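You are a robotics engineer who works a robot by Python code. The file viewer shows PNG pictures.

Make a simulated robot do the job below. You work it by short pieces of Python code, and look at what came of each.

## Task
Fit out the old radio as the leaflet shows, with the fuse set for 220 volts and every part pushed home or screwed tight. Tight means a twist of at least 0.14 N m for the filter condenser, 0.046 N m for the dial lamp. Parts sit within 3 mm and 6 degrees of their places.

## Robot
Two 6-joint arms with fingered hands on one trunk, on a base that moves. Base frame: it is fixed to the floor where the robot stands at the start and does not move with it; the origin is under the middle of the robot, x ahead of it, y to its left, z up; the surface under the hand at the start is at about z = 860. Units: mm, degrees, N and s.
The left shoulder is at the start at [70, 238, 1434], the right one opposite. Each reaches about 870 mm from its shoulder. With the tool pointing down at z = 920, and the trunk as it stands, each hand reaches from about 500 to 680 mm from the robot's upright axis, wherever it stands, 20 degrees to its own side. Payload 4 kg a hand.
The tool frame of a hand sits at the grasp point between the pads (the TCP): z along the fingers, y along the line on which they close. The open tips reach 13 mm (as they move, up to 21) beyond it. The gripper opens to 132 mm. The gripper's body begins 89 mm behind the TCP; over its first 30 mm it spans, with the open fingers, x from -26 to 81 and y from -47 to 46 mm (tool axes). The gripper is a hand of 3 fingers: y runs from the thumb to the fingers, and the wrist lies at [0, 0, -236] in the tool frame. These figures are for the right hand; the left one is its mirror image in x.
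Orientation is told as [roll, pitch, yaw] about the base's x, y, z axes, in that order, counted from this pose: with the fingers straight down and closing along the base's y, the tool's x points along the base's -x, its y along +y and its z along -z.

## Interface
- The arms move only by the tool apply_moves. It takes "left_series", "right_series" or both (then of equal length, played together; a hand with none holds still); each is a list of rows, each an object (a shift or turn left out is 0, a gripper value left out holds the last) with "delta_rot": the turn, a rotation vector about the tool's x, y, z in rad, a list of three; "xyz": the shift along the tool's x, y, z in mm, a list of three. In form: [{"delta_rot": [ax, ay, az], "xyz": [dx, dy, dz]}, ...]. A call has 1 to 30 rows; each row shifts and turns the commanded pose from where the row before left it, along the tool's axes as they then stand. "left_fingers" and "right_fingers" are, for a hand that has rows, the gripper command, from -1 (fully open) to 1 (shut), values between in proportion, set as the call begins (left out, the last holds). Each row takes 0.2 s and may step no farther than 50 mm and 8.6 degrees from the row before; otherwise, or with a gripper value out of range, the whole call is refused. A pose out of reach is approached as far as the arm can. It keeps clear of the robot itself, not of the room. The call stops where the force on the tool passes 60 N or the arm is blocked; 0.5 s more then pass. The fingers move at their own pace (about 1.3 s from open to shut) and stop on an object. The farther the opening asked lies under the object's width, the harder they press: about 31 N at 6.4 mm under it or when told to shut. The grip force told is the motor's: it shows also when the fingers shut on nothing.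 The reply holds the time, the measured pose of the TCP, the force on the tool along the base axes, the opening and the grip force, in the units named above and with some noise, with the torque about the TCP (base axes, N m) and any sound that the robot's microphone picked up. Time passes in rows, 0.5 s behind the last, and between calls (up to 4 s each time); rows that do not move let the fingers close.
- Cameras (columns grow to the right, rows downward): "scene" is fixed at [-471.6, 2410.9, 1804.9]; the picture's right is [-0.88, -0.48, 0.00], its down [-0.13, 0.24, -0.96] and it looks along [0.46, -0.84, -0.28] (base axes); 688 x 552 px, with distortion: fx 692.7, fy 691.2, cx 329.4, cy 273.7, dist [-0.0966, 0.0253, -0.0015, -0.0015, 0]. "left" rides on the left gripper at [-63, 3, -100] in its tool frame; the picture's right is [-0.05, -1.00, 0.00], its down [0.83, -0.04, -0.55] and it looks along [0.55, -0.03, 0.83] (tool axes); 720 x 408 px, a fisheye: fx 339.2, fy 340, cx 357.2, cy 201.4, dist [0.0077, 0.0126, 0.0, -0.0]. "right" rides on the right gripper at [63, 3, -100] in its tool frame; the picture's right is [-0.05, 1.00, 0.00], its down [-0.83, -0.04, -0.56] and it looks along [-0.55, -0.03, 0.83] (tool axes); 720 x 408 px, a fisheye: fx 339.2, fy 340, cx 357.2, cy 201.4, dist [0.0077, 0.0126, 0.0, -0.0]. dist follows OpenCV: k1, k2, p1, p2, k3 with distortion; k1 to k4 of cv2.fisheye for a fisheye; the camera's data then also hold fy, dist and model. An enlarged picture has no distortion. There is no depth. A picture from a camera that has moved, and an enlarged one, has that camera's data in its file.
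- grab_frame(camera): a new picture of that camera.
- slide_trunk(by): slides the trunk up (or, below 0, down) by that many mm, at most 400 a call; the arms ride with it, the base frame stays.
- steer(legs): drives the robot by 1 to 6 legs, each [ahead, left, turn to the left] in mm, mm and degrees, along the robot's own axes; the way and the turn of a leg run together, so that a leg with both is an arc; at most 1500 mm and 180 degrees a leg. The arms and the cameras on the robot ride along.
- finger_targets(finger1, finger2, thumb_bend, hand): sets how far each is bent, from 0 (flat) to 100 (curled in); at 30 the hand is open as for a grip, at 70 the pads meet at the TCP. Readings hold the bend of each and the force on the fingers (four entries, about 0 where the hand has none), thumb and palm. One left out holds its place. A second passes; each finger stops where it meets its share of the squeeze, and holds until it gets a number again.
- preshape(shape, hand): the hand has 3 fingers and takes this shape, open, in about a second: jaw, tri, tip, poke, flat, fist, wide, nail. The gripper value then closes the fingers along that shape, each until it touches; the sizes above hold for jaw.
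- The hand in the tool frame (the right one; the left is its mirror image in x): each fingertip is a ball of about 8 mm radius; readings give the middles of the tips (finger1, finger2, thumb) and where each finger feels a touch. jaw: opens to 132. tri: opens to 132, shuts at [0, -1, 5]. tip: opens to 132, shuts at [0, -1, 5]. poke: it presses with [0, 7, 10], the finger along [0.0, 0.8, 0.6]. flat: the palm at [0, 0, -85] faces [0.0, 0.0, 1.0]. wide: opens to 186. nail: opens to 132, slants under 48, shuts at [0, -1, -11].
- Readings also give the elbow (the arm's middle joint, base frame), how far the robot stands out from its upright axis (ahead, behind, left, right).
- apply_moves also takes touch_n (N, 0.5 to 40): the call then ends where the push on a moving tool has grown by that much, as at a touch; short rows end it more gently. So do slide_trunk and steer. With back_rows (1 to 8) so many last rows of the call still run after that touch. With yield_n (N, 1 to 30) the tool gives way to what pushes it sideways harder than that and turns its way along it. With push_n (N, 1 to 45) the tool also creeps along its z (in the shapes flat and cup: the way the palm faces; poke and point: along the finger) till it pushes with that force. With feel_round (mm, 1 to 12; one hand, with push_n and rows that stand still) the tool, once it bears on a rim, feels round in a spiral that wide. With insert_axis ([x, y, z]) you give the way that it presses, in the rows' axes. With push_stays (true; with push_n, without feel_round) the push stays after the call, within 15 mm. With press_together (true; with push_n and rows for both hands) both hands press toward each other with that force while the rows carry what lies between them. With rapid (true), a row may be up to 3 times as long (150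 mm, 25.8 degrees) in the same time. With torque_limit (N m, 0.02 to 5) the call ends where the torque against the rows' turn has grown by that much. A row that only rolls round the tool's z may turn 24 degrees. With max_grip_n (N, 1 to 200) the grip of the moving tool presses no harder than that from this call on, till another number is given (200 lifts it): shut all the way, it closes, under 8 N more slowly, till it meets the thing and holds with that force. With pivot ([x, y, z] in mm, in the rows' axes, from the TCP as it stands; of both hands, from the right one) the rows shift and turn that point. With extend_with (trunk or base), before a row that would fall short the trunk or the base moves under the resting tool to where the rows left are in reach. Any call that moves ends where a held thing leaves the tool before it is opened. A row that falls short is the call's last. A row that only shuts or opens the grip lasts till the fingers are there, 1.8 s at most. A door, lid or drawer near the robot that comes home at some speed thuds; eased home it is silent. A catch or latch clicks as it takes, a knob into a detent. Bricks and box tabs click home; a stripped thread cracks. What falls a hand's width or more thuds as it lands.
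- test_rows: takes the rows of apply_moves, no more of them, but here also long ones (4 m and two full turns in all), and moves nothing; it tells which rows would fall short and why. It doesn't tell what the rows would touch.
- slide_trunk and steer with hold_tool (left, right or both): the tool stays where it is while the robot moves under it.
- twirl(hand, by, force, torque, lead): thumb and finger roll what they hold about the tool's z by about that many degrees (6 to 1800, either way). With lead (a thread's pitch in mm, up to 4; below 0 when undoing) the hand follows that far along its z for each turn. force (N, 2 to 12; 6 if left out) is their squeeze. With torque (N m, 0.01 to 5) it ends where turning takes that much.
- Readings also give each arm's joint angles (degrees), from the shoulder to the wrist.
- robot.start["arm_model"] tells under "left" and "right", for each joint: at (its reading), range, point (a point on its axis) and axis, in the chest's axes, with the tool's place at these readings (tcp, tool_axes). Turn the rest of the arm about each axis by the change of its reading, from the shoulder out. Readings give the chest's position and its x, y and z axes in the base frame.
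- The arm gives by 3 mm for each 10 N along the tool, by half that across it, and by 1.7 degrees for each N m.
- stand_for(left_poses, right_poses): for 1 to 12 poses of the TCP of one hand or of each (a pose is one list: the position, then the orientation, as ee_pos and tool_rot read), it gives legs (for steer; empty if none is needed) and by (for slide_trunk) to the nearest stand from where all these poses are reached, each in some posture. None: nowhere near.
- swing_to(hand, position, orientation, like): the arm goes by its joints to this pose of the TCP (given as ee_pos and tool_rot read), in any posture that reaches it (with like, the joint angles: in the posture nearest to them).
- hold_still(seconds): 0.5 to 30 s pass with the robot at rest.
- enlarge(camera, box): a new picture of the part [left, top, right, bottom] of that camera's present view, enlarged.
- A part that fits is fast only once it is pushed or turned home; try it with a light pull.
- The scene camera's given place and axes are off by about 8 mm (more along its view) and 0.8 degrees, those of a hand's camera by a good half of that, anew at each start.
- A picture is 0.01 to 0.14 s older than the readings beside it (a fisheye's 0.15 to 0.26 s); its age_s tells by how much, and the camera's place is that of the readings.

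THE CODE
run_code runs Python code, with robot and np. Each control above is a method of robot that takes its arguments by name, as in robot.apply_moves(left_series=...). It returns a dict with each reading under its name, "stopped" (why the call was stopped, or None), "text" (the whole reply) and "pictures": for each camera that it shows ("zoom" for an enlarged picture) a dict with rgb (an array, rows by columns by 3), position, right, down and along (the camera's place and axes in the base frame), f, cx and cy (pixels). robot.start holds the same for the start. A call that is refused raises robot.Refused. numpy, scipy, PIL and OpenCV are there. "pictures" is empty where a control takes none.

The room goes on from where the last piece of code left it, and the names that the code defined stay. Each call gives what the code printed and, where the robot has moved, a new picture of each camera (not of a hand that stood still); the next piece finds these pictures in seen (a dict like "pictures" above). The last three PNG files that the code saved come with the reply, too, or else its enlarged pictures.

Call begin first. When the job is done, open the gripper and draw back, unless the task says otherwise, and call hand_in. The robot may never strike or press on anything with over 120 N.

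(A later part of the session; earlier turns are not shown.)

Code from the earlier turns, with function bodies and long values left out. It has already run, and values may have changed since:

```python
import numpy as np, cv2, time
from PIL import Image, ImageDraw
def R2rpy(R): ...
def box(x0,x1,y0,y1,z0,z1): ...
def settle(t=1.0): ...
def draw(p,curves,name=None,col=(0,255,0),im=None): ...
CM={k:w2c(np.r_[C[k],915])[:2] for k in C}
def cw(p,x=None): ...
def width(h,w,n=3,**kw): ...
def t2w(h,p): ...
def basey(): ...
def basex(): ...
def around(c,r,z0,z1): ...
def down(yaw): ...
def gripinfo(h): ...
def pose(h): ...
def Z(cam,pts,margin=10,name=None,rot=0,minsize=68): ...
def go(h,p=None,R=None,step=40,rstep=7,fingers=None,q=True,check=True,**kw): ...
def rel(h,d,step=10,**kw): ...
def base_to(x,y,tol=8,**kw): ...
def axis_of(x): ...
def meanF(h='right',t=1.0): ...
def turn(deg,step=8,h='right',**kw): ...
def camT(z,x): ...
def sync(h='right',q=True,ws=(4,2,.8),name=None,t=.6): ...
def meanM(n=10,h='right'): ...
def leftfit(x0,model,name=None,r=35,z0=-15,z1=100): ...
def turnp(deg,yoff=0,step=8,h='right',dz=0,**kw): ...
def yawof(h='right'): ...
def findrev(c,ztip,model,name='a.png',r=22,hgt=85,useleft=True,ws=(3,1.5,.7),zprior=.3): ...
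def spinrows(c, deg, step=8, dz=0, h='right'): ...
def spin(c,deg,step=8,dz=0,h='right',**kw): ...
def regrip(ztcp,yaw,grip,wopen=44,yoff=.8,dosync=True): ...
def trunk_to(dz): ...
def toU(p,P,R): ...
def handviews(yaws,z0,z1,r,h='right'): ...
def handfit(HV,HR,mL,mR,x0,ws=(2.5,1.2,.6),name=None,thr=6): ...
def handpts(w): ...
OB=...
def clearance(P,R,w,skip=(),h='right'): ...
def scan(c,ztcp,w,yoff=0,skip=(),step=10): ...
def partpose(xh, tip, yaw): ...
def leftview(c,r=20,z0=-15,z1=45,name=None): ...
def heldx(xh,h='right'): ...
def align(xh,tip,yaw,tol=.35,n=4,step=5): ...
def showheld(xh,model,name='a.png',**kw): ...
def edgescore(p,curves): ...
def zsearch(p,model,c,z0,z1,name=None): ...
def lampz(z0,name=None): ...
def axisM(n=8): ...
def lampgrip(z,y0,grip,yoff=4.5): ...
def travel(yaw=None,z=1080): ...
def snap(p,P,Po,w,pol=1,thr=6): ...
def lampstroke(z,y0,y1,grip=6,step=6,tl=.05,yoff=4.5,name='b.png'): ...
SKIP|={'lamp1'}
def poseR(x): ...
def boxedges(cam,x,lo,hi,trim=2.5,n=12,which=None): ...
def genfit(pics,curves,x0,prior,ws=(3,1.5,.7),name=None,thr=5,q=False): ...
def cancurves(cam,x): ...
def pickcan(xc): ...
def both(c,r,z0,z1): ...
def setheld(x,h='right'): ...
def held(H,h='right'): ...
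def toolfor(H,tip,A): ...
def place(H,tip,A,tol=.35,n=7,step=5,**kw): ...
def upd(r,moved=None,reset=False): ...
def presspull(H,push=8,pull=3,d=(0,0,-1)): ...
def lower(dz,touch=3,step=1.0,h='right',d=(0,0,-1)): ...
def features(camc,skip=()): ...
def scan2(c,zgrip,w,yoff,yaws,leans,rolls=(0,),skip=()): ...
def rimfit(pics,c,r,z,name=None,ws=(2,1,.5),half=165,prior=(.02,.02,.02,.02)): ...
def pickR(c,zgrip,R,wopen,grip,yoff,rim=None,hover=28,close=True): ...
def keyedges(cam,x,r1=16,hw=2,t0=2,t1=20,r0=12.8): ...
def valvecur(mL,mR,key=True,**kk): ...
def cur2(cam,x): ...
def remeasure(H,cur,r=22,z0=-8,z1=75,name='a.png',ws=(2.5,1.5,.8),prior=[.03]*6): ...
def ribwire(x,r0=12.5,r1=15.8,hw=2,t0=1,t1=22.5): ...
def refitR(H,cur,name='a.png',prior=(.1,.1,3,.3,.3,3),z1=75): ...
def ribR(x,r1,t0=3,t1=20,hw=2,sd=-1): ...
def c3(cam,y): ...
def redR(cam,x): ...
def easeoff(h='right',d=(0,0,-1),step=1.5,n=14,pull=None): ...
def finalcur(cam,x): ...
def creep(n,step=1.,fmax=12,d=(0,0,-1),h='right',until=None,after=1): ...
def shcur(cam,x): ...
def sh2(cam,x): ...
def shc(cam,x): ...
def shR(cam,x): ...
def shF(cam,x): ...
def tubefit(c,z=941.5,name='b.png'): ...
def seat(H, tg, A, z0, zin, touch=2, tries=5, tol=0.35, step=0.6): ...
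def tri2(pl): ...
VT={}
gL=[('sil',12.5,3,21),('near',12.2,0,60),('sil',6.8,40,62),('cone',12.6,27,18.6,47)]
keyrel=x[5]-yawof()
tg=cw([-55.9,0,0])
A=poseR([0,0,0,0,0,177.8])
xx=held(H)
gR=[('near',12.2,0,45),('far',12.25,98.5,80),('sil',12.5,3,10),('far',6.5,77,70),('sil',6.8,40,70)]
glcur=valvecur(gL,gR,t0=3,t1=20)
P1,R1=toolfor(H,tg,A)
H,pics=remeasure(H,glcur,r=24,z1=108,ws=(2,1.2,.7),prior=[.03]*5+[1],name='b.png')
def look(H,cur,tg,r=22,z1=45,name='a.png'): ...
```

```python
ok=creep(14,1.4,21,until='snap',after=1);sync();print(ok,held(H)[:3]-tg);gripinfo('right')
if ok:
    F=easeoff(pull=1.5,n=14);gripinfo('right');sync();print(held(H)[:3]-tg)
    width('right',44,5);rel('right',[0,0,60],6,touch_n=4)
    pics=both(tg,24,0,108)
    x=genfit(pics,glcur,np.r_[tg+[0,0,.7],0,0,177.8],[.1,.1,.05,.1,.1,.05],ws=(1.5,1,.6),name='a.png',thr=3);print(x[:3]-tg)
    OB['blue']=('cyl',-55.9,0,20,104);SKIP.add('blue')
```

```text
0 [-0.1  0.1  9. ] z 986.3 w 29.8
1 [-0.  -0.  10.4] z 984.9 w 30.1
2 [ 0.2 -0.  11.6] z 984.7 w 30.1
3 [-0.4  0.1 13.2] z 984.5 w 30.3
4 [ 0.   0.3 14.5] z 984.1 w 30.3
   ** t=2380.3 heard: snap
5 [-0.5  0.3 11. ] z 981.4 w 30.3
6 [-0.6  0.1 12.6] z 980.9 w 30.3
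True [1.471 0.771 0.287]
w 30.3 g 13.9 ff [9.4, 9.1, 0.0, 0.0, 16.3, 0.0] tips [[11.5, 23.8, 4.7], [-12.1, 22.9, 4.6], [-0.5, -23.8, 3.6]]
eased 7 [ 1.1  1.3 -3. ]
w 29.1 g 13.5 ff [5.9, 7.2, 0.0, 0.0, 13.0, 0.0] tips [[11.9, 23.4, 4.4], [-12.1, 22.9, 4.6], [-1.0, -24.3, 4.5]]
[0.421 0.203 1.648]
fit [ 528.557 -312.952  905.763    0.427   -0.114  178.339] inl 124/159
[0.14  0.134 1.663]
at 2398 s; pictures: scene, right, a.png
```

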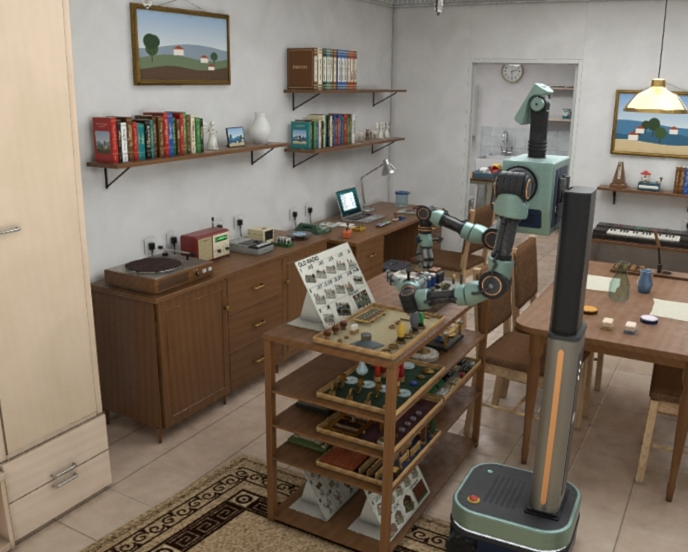

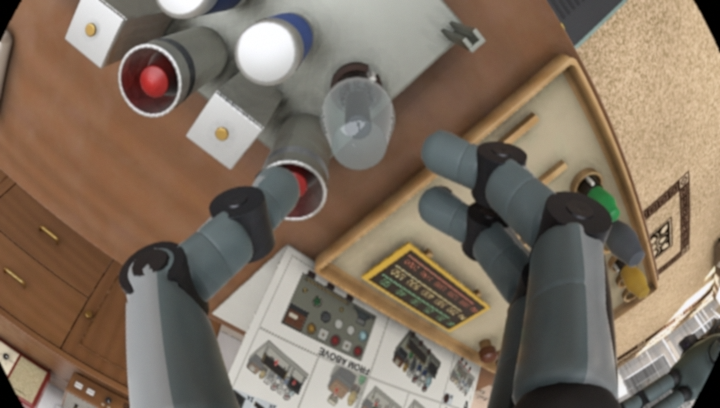

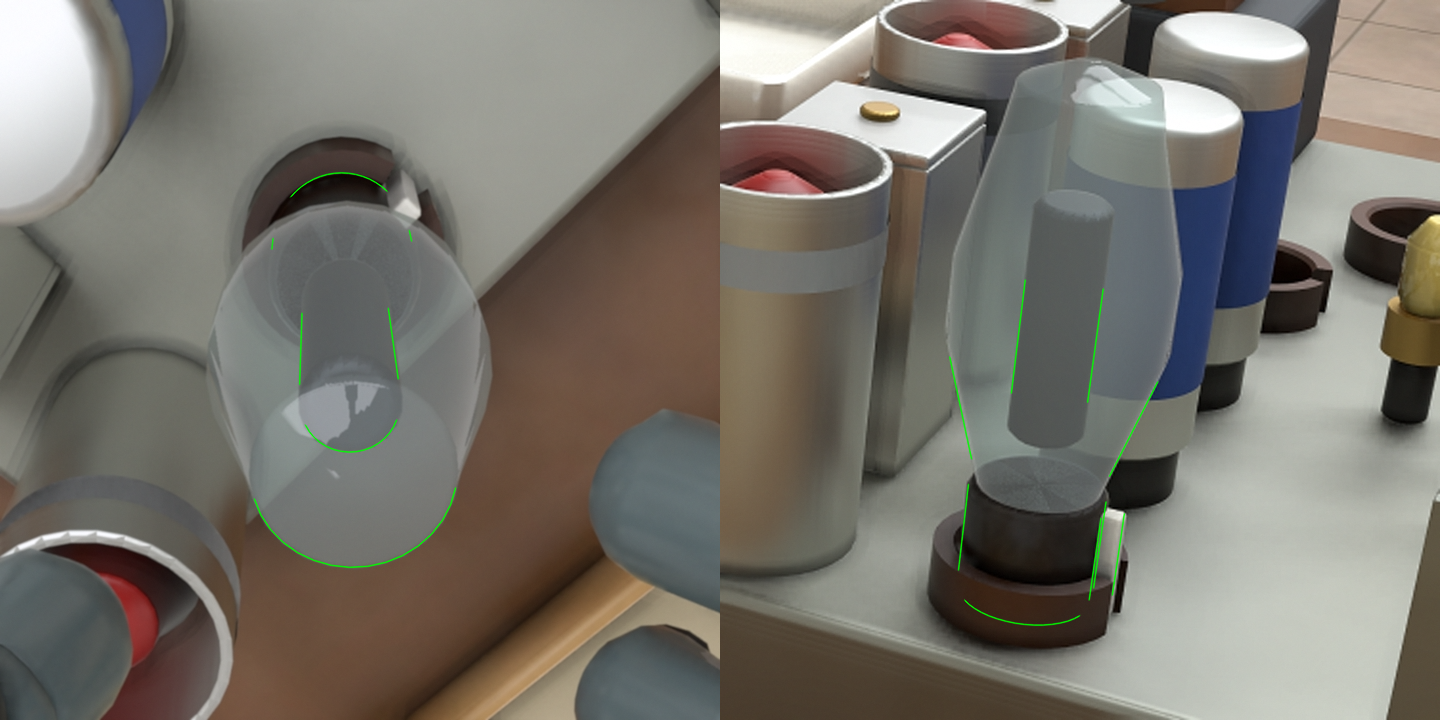

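```python
def travel(yaw=None,z=1105,x=580): go('right',[basex()+x,basey()-310,z],down(yawof() if yaw is None else yaw))
P,R=pose('right');go('right',[P[0]+15,P[1],1075],R);travel(50)
base_to(-59,440)
c=VT['amber'][0][:2]
go('right',[c[0]+30,c[1],1040],down(53))
pickR(c,932.5,down(53),30,12,2.2,rim=(9.78,937.7))
r=rel('right',[0,0,15],2.5);gripinfo('right');print(meanF())
r=rel('right',[0,0,90],10);gripinfo('right');settle(.5)
pl=Z('left',t2w('right',box(-25,25,-25,25,-15,85)),0,'a.png')
```

```text
base [-58.1, 434.4, 0.2]
fit [438.7   139.02  937.703   9.784] inl 11/13
shift [-0.93   2.031]
fit [439.131 138.741 937.72    9.803] inl 11/13
shift [ 0.431 -0.279]
w 17.8 g 8.4 ff [3.8, 2.8, 0.0, 0.0, 6.2, 0.0] tips [[12.0, 15.5, 5.3], [-12.0, 15.1, 5.4], [0.3, -17.1, 3.4]]
[-0.17 -0.29  0.03]
w 17.7 g 8.9 ff [3.6, 2.7, 0.0, 0.1, 6.1, 0.0] tips [[12.0, 15.5, 5.3], [-12.0, 15.1, 5.4], [0.3, -17.1, 3.4]]
[-0.16 -0.2  -0.52]
w 17.7 g 8.1 ff [4.1, 2.6, 0.0, 0.0, 6.5, 0.0] tips [[12.0, 15.5, 5.3], [-12.0, 15.1, 5.4], [0.3, -17.1, 3.4]]
at 2423 s; pictures: scene, right, left, b.png, a.png
```

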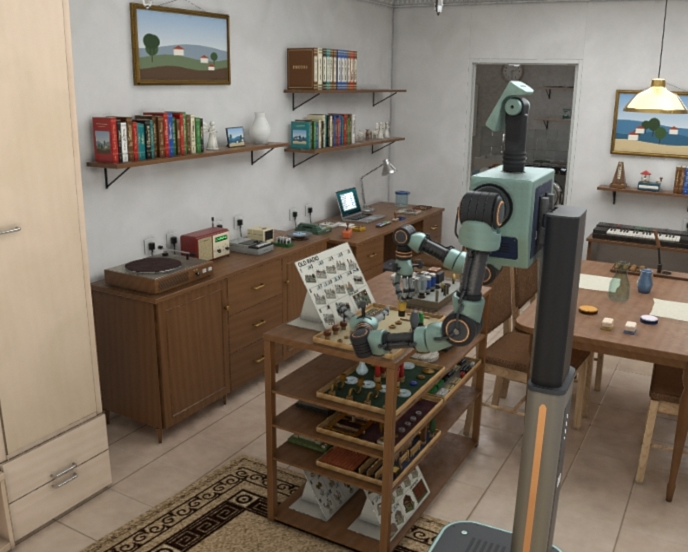

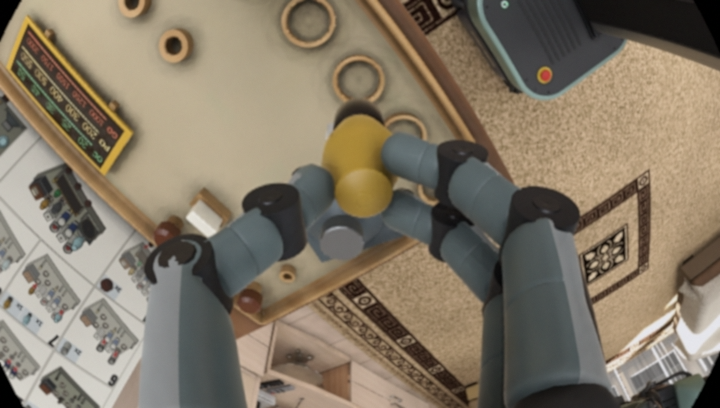

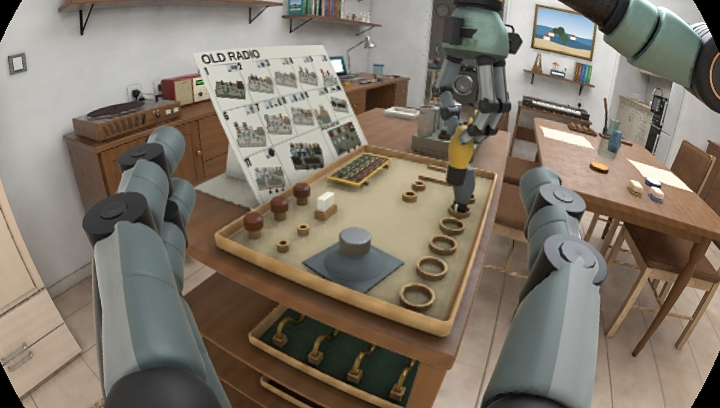

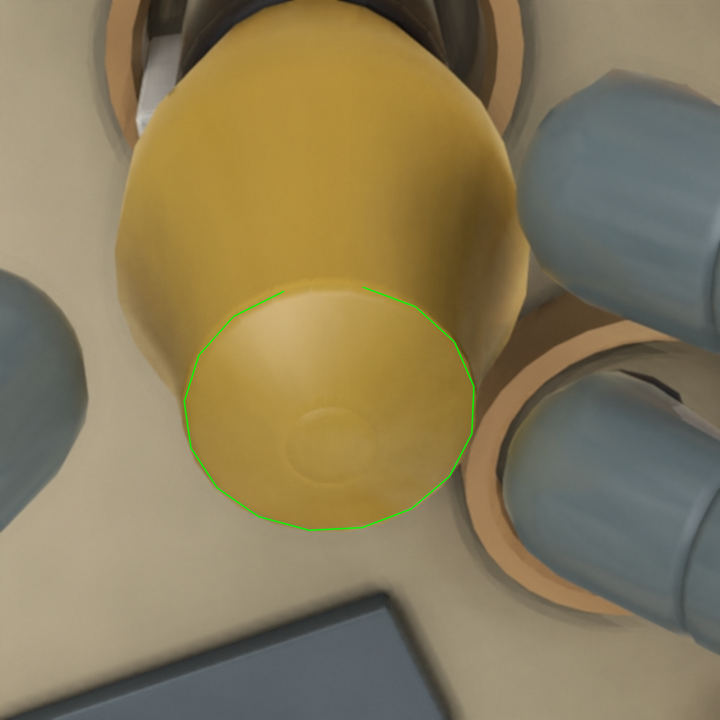

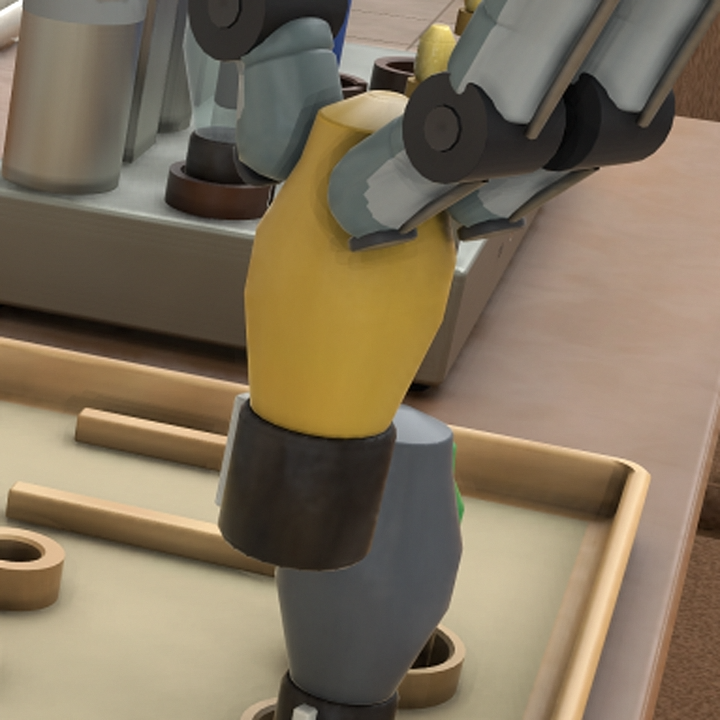

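```python
P,R=pose('right')
go('right',[basex()+555,basey()-310,P[2]+5],down(53));travel(-55);travel(-166);settle(.7);gripinfo('right')
P,R=pose('right')
pl=Z('left',t2w('right',box(-22,22,-22,22,-15,82)),0);pr=Z('right',t2w('right',box(-20,20,-20,20,-10,75)),0)
aL=[('sil',12.5,3,21),('near',12.2,0,60),('cone',11.9,26,14.7,38),('near',11.8,23.8,50)]
aR=[('near',12.2,0,50),('far',9.78,71.8,70),('near',9.78,71.8,40),('sil',12.5,3,10)]
amcur=valvecur(aL,aR,t0=3,t1=20)
x=genfit([pl],amcur,np.r_[P+R@[0,2,71],0,0,110],[.3,.3,.05,.3,.3,.01],ws=(4,2.5,1.5,.8),name='b.png')
keyrel=x[5]-yawof();print('key-yaw',keyrel)
x=genfit([pr,pl],amcur,x,[.05,.05,.05,.05,.05,.01],ws=(3,2,1.5,.8),name='a.png')
H=setheld(x);print(H[0],'key-yaw',x[5]-yawof())
```

```text
w 16.0 g 8.7 ff [3.7, 3.0, 0.0, 0.0, 6.2, 0.0] tips [[11.5, 16.4, 4.9], [-12.0, 15.1, 5.4], [-0.2, -16.8, 4.2]]
fit [ 523.147  123.936 1034.032    0.386   -0.578  110.393] inl 95/110
key-yaw 276.3131948545643
fit [ 523.685  124.733 1034.185   -0.82    -1.024  112.281] inl 161/187
[ 2.027  0.339 71.057] key-yaw 278.2012911951525
at 2432 s; pictures: scene, right, b.png, a.png
```

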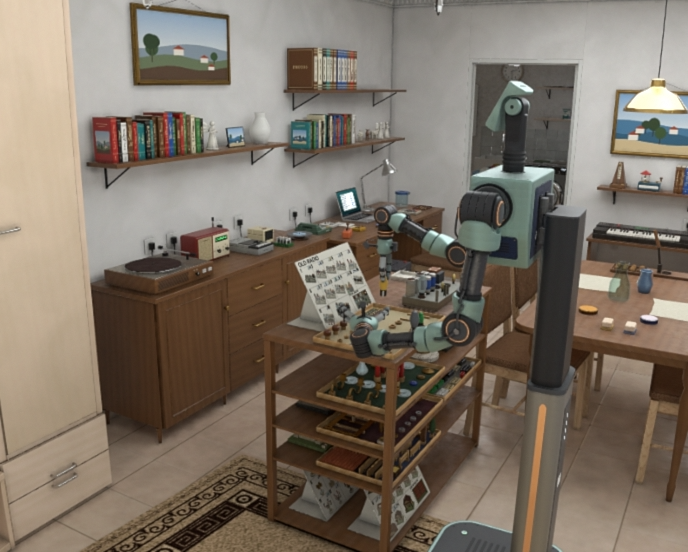

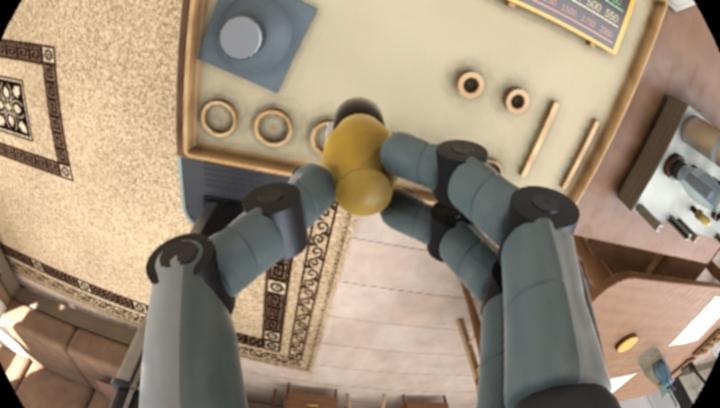

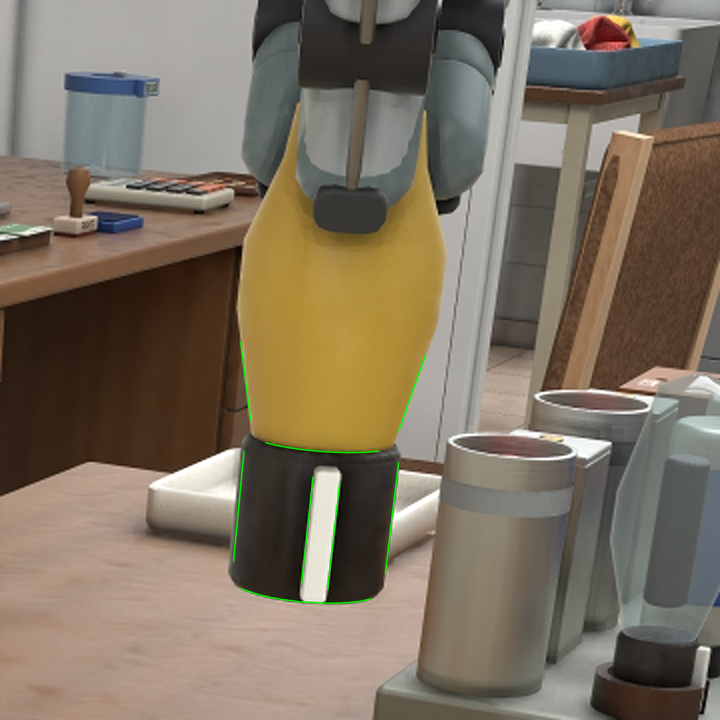

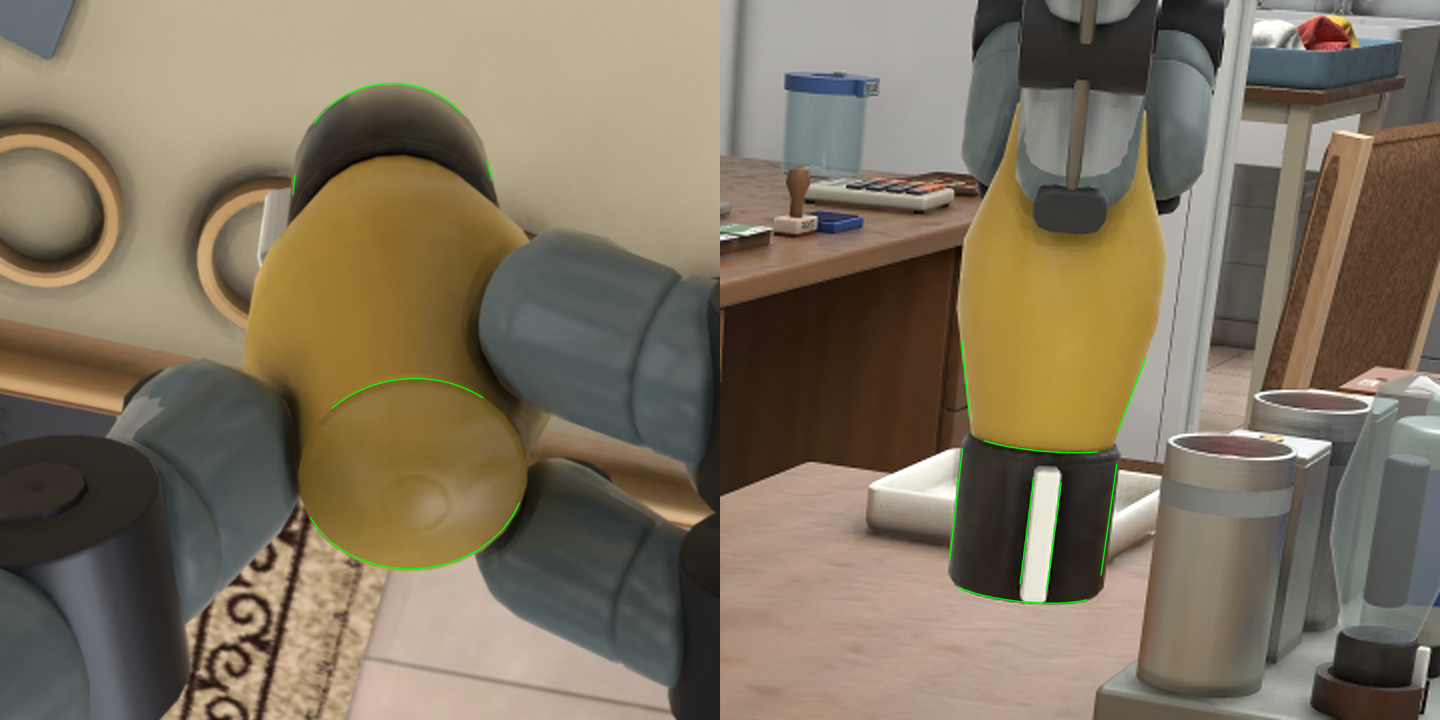

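```python
x[5]=277.3+yawof();H=setheld(x)
travel(-99.5);base_to(0,-220);sync()
tg=cw([0,-199.5,0]);A=poseR([0,0,0,0,0,177.8])
P1,R1=toolfor(H,tg+[0,0,100],A);go('right',P1,R1)
aL=[('sil',12.7,3,21),('near',12.3,0,60),('cone',11.9,26,14.7,38),('near',11.8,23.8,50)]
aR=[('near',12.3,0,50),('far',9.78,71.8,70),('near',9.78,71.8,40),('sil',12.7,3,10)]
amcur=valvecur(aL,aR,t0=3,t1=20)
H,pics=remeasure(H,amcur,r=22,z1=80,ws=(4,2.5,1.5,.8),prior=[.03]*5+[1]);print(held(H)[:3]-tg,held(H)[3:]);gripinfo('right')
P1,R1=toolfor(H,tg,A);print(R2rpy(R1),[clearance(P1,R1,w) for w in (17,22,28)])
```

```text
base [-5.3, -216.9, -0.2]
fit [ 577.233 -513.473  999.242    0.7     -1.094  177.479] inl 114/157
change [-0.23 -0.59 -2.7   0.56 -1.09  0.01]
[ 0.566  1.101 95.142] [  0.7    -1.094 177.479]
w 16.0 g 8.5 ff [3.7, 2.9, 0.0, 0.1, 6.2, 0.1] tips [[11.5, 16.4, 4.9], [-12.0, 15.1, 5.4], [-0.2, -16.8, 4.2]]
[  1.609  -2.062 -99.537] [(9.6, 'coil2'), (10.0, 'coil2'), (10.9, 'coil2')]
at 2443 s; pictures: scene, right, left, a.png
```

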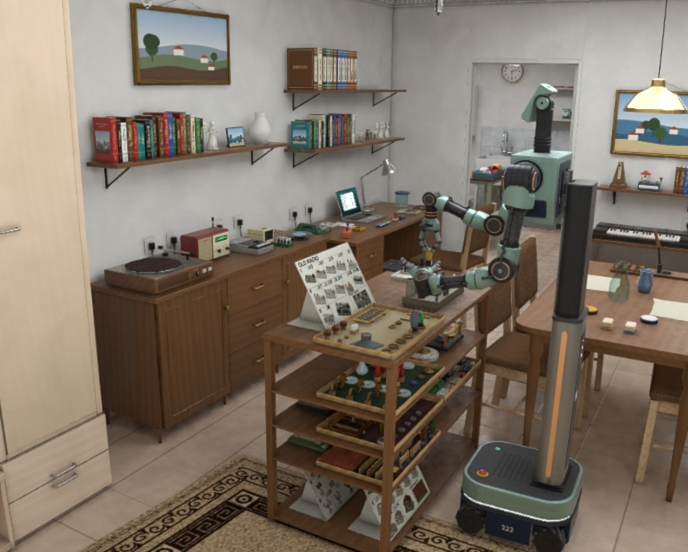

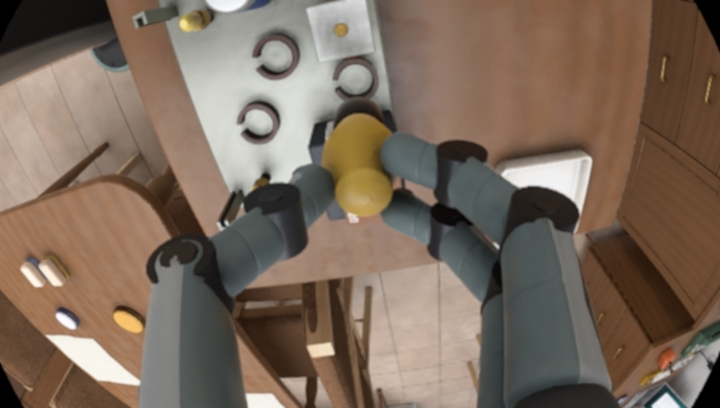

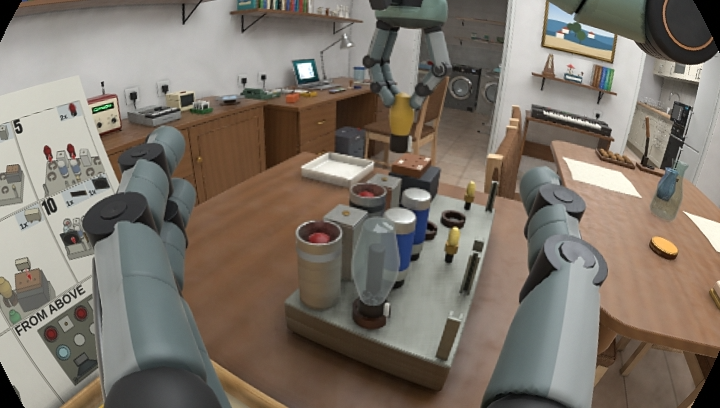

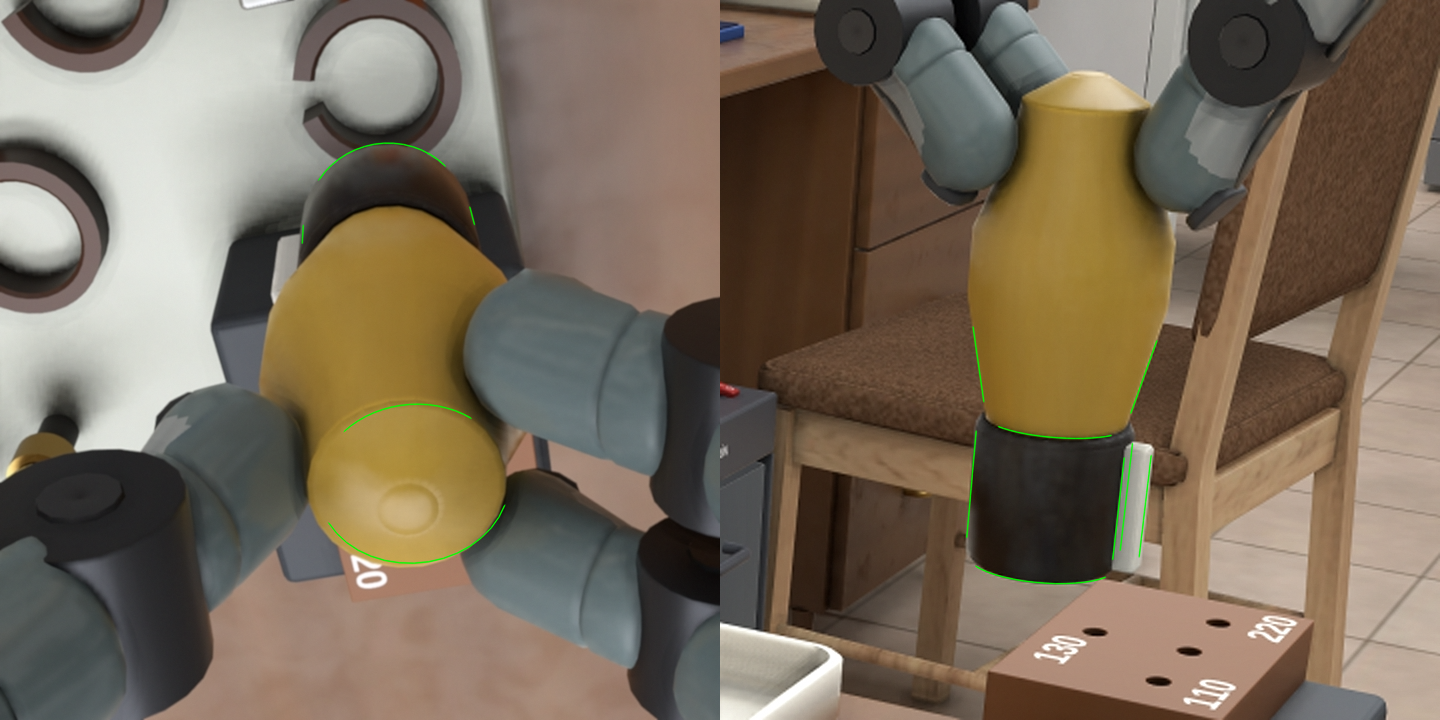

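```python
def mkcur(tr,rr,cone=(11.9,26,14.7,38),tb=23.8):
    return valvecur([('sil',12.7,3,21),('near',12.3,0,60),('cone',)+tuple(cone),('near',11.8,tb,50),('near',rr,tr,30)],[('near',12.3,0,50),('far',rr,tr,70),('near',rr,tr,40),('sil',12.7,3,10)],t0=3,t1=20)
xx=held(H)
x=genfit(pics,lambda cam,x:mkcur(x[6],x[7])(cam,x[:6]),np.r_[xx,73.5,9.9],[.03]*5+[1,.05,.3],ws=(2,1.2,.7),name='a.png',thr=3)
amcur=mkcur(x[6],x[7]);H=setheld(x[:6]);print(held(H)[:3]-tg,held(H)[3:])
place(H,tg+[0,0,80],A,tol=1,n=1,step=5,touch_n=3)
H,pics=remeasure(H,amcur,r=22,z1=80,ws=(2,1.2,.7),prior=[.03]*5+[1],name='b.png');print(held(H)[:3]-tg,held(H)[3:])
```

```text
fit [ 577.263 -513.476  999.593    0.292    0.274  177.497   73.882    9.892] inl 152/189
[ 0.596  1.098 95.493] [  0.292   0.274 177.497]
placed [ 0.209 -1.05   1.493] [ -0.069  -0.001 177.942] 0
fit [ 576.689 -515.553  985.711    0.054    0.021  177.954] inl 137/170
change [-0.18 -0.04  0.08  0.12  0.03  0.  ]
[ 0.022 -0.979 81.611] [  0.054   0.021 177.954]
at 2445 s; pictures: scene, right, a.png, b.png
```

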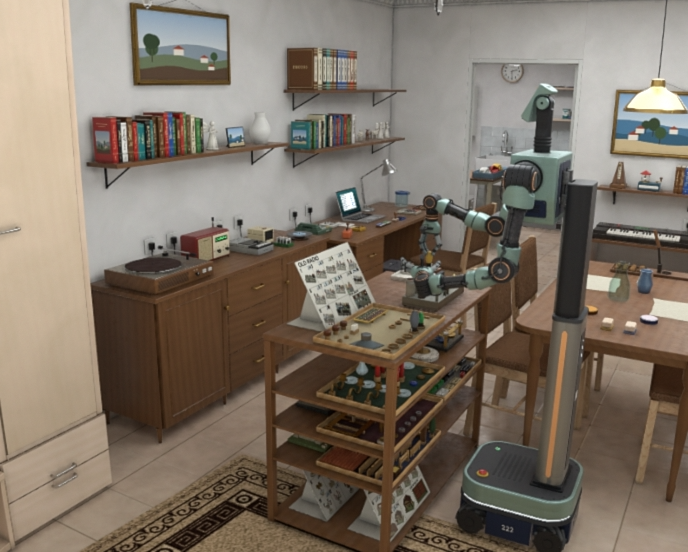

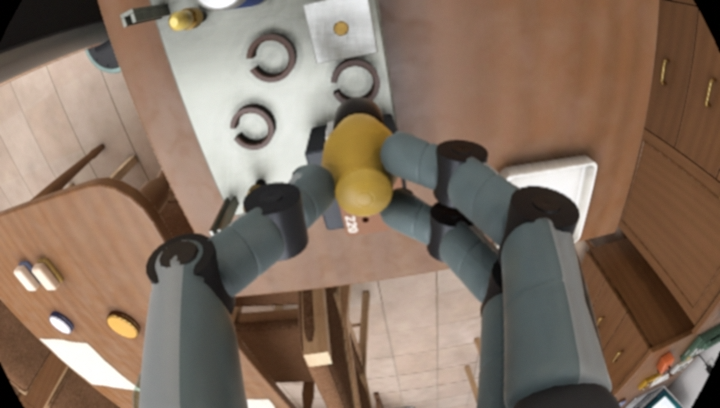

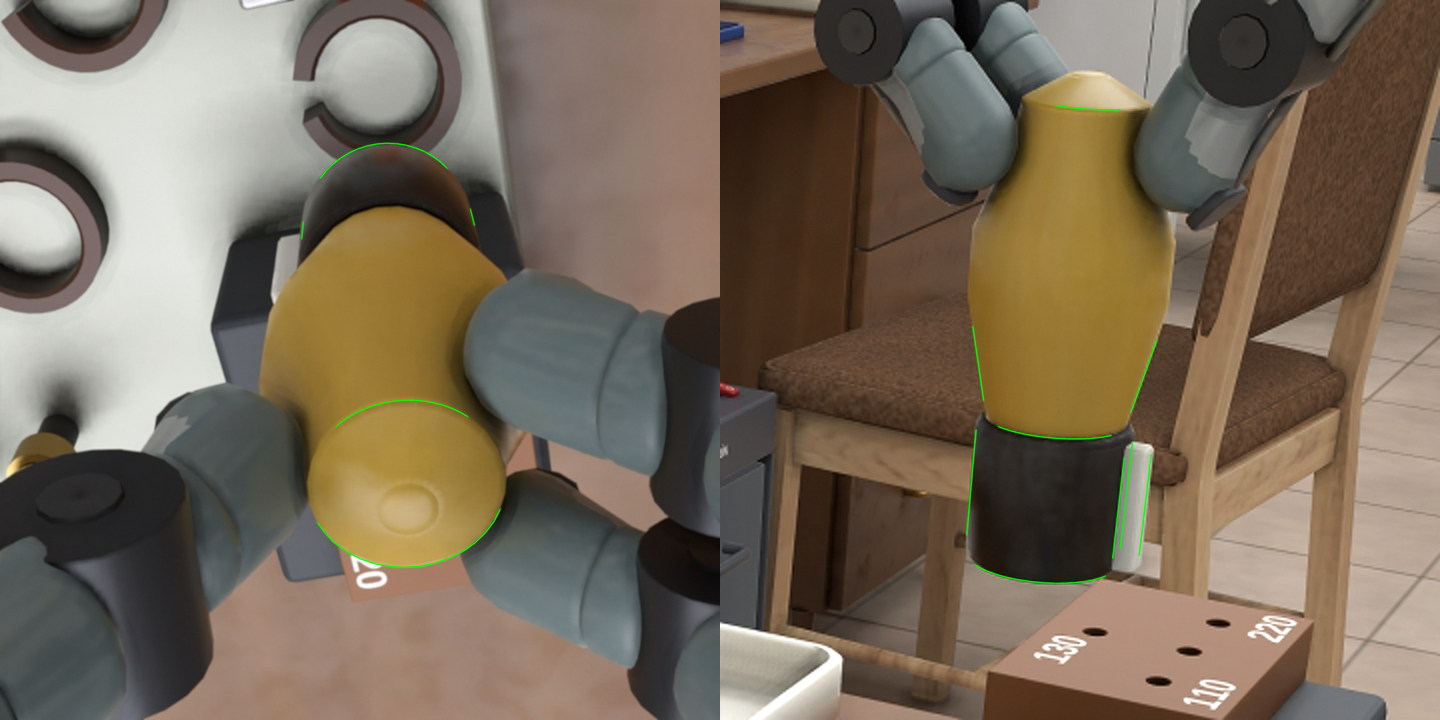

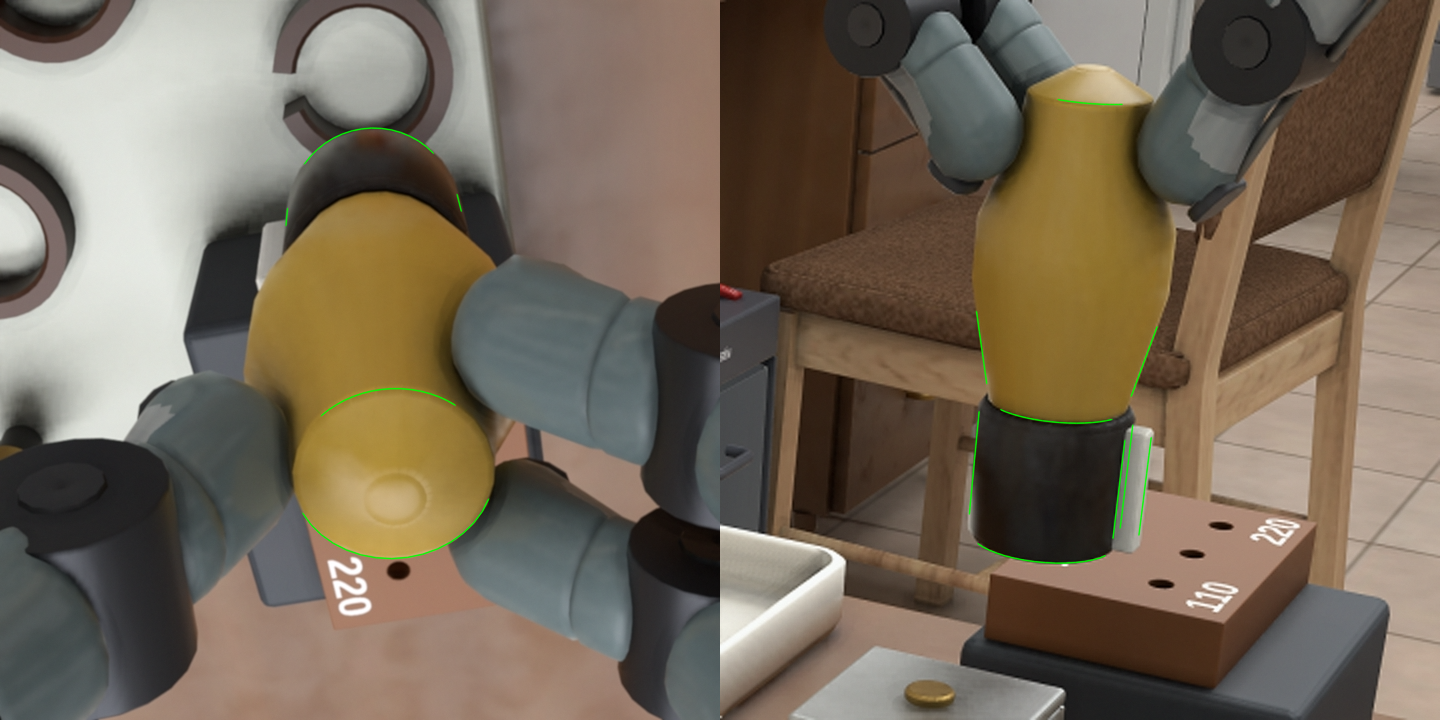

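```python
place(H,tg+[0,0,35],A,tol=1,n=1,step=4,touch_n=3)
place(H,tg+[0,0,13],A,tol=.3,n=4,step=3,touch_n=2)
r=lower(6,2.5,.6);sync(name='b.png');print(held(H)[:3]-tg,meanF());gripinfo('right')
def lookR(H,cur,tg,r=22,z1=30,name='a.png'):
    x=held(H);p=Z('right',around(tg,r,tg[2],tg[2]+z1),0)
    Image.fromarray(np.hstack([p['rgb'],draw(p,[P for P,Po in cur(p['position'],x)]+ribwire(x,r1=16.2))])).save(name)
lookR(H,amcur,tg)
```

```text
placed [-0.813  0.24   0.129] [  0.097   0.008 177.974] 0
placed [ 0.399  0.852 -0.283] [  0.081   0.031 177.997] 3
moved [ 0.5 -1.4 -2.9] F [-0.2, -0.3, -0.2] stop stopped in row 9 (right hand): the force on the tool changed
[ 0.34  -0.081  9.16 ] [0.15 0.14 0.07]
w 16.5 g 8.4 ff [4.5, 3.4, 0.1, 0.1, 6.5, 0.0] tips [[11.5, 16.4, 4.9], [-12.0, 15.1, 5.4], [-0.2, -16.8, 4.2]]
at 2458 s; pictures: scene, right, b.png, a.png
```

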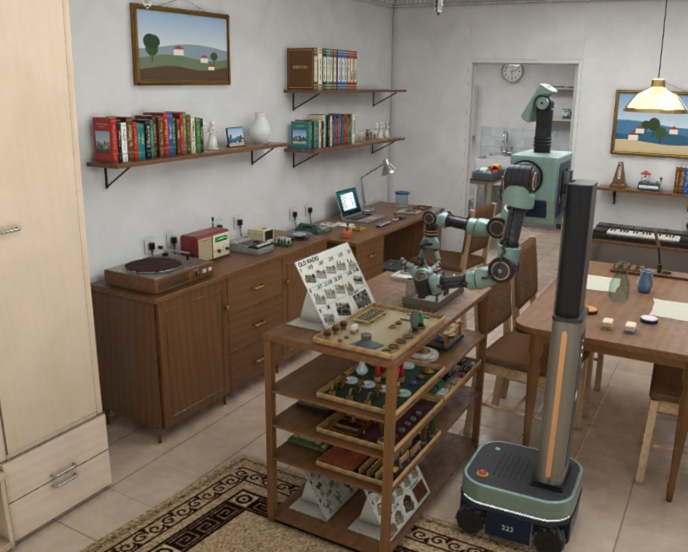

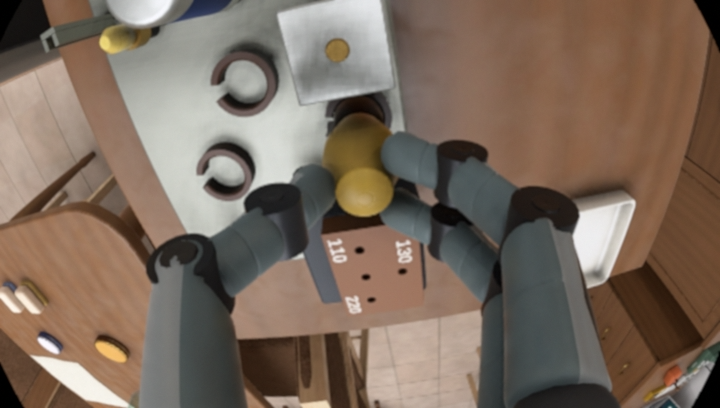

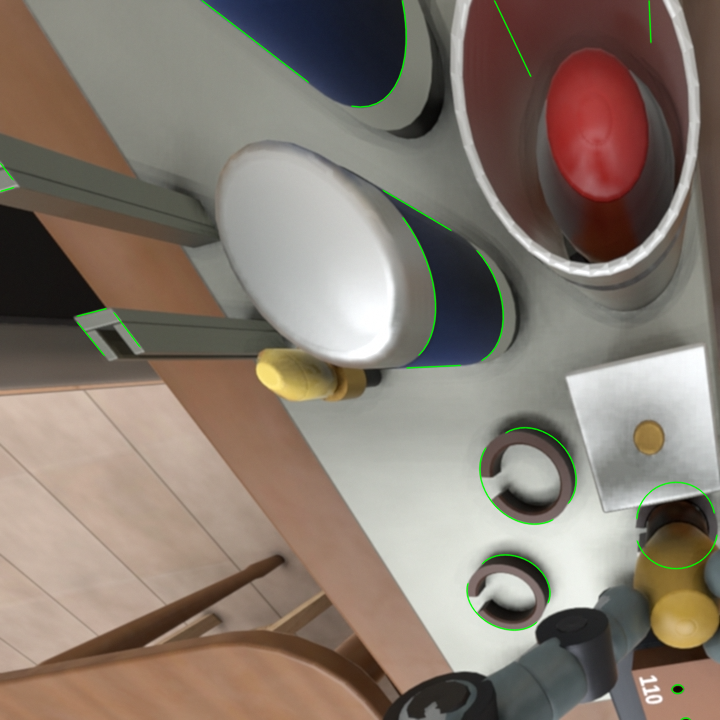

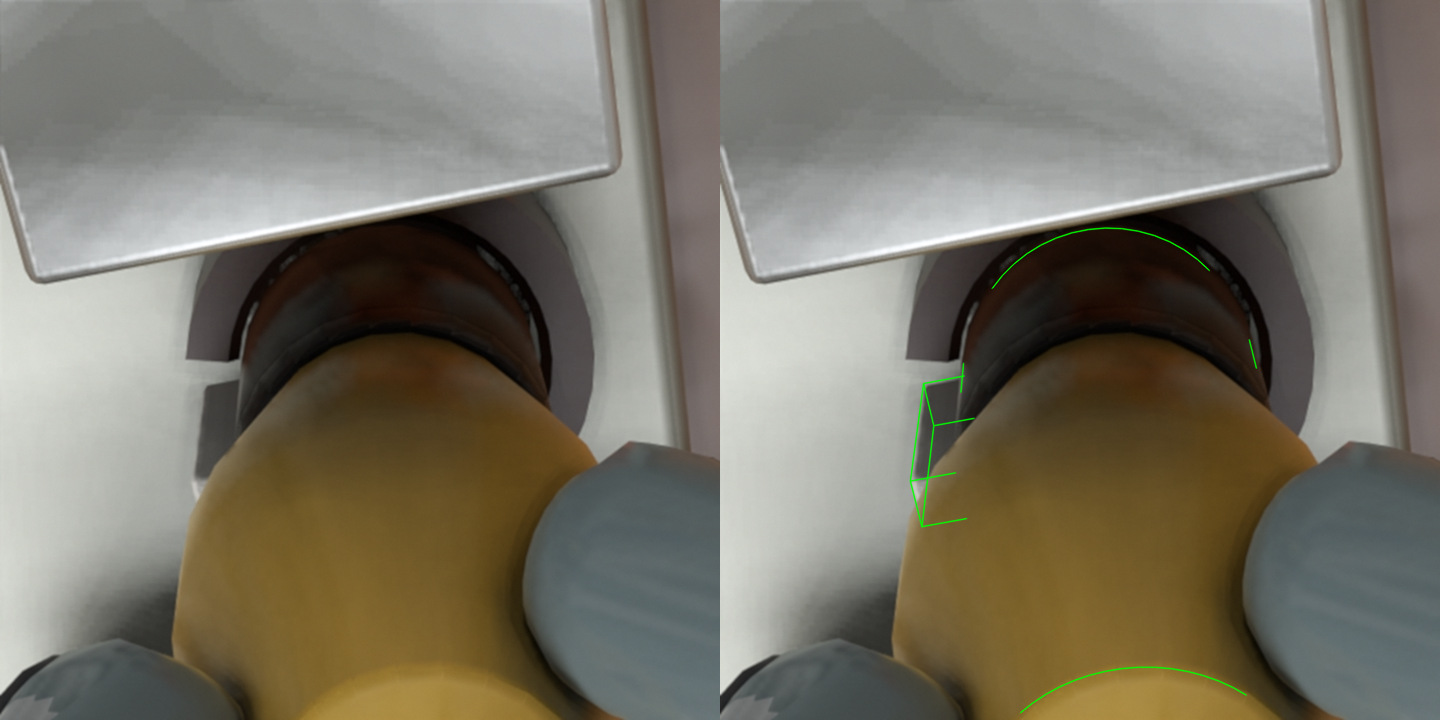

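```python
def finish(H,tg,cur,wrel,key,r,z1,top):
    creep(8,1,6);sync();e=held(H)[:3]-tg;print(e)
    if e[2]>7.6: print('not sinking');lookR(H,cur,tg);return False
    ok=creep(14,1.4,21,until='snap',after=1);sync();print(ok,held(H)[:3]-tg);gripinfo('right')
    if not ok: lookR(H,cur,tg);return False
    F=easeoff(pull=1.5,n=12);gripinfo('right');sync();print(held(H)[:3]-tg)
    width('right',wrel,5);rr=rel('right',[0,0,45],5,touch_n=4);print(rr['stopped'])
    OB[key]=('cyl',CM[key][0],CM[key][1],r,top);SKIP.add(key)
    pics=both(tg,22,0,z1)
    Image.fromarray(np.hstack([draw(p,[P for P,Po in cur(p['position'],np.r_[tg+[0,0,.7],0,0,177.8])]) for p in pics])).save('a.png');return pics
pics=finish(H,tg,amcur,28,'amber',16,85,79)
```

```text
0 [0.3 0.1 1.4] z 987.4 w 16.5
1 [ 0.4 -0.1  2.2] z 987.2 w 17.0
2 [ 0.  -0.4  2.7] z 985.5 w 17.4
3 [ 0.2 -0.5  3.4] z 985.2 w 17.3
4 [ 0.3 -0.4  6. ] z 983.8 w 17.4
[ 0.987 -0.314  7.033]
0 [0.4 0.1 5.2] z 983.8 w 17.4
1 [0.5 0.3 7.2] z 983.3 w 17.4
2 [ 0.3 -0.4  8.4] z 982.6 w 17.4
3 [ 0.2  0.1 10.1] z 982.1 w 17.4
4 [-0.4  0.  11. ] z 982.1 w 17.2
5 [ 0.2  0.2 13.4] z 980.9 w 17.5
6 [ 0.2  0.  14.4] z 981.7 w 17.6
7 [-0.  -0.7 15.5] z 981.4 w 17.6
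   ** t=2475.8 heard: snap
8 [-0.4 -0.1 14.5] z 976.9 w 17.8
9 [-0.4  0.2 14. ] z 976.8 w 17.6
True [ 2.144 -0.366 -0.809]
w 17.6 g 11.5 ff [8.3, 7.4, 0.0, 0.1, 15.5, 0.0] tips [[11.5, 16.4, 4.9], [-12.0, 15.1, 5.4], [0.6, -16.1, 3.2]]
eased 9 [ 0.3  0.3 -2.5]
w 16.6 g 12.1 ff [5.5, 4.6, 0.0, 0.0, 8.5, 0.1] tips [[11.7, 15.2, 5.1], [-12.1, 14.4, 5.5], [0.5, -17.3, 4.3]]
[ 0.732 -0.121  0.917]
None
at 2495 s; pictures: scene, right, a.png
```

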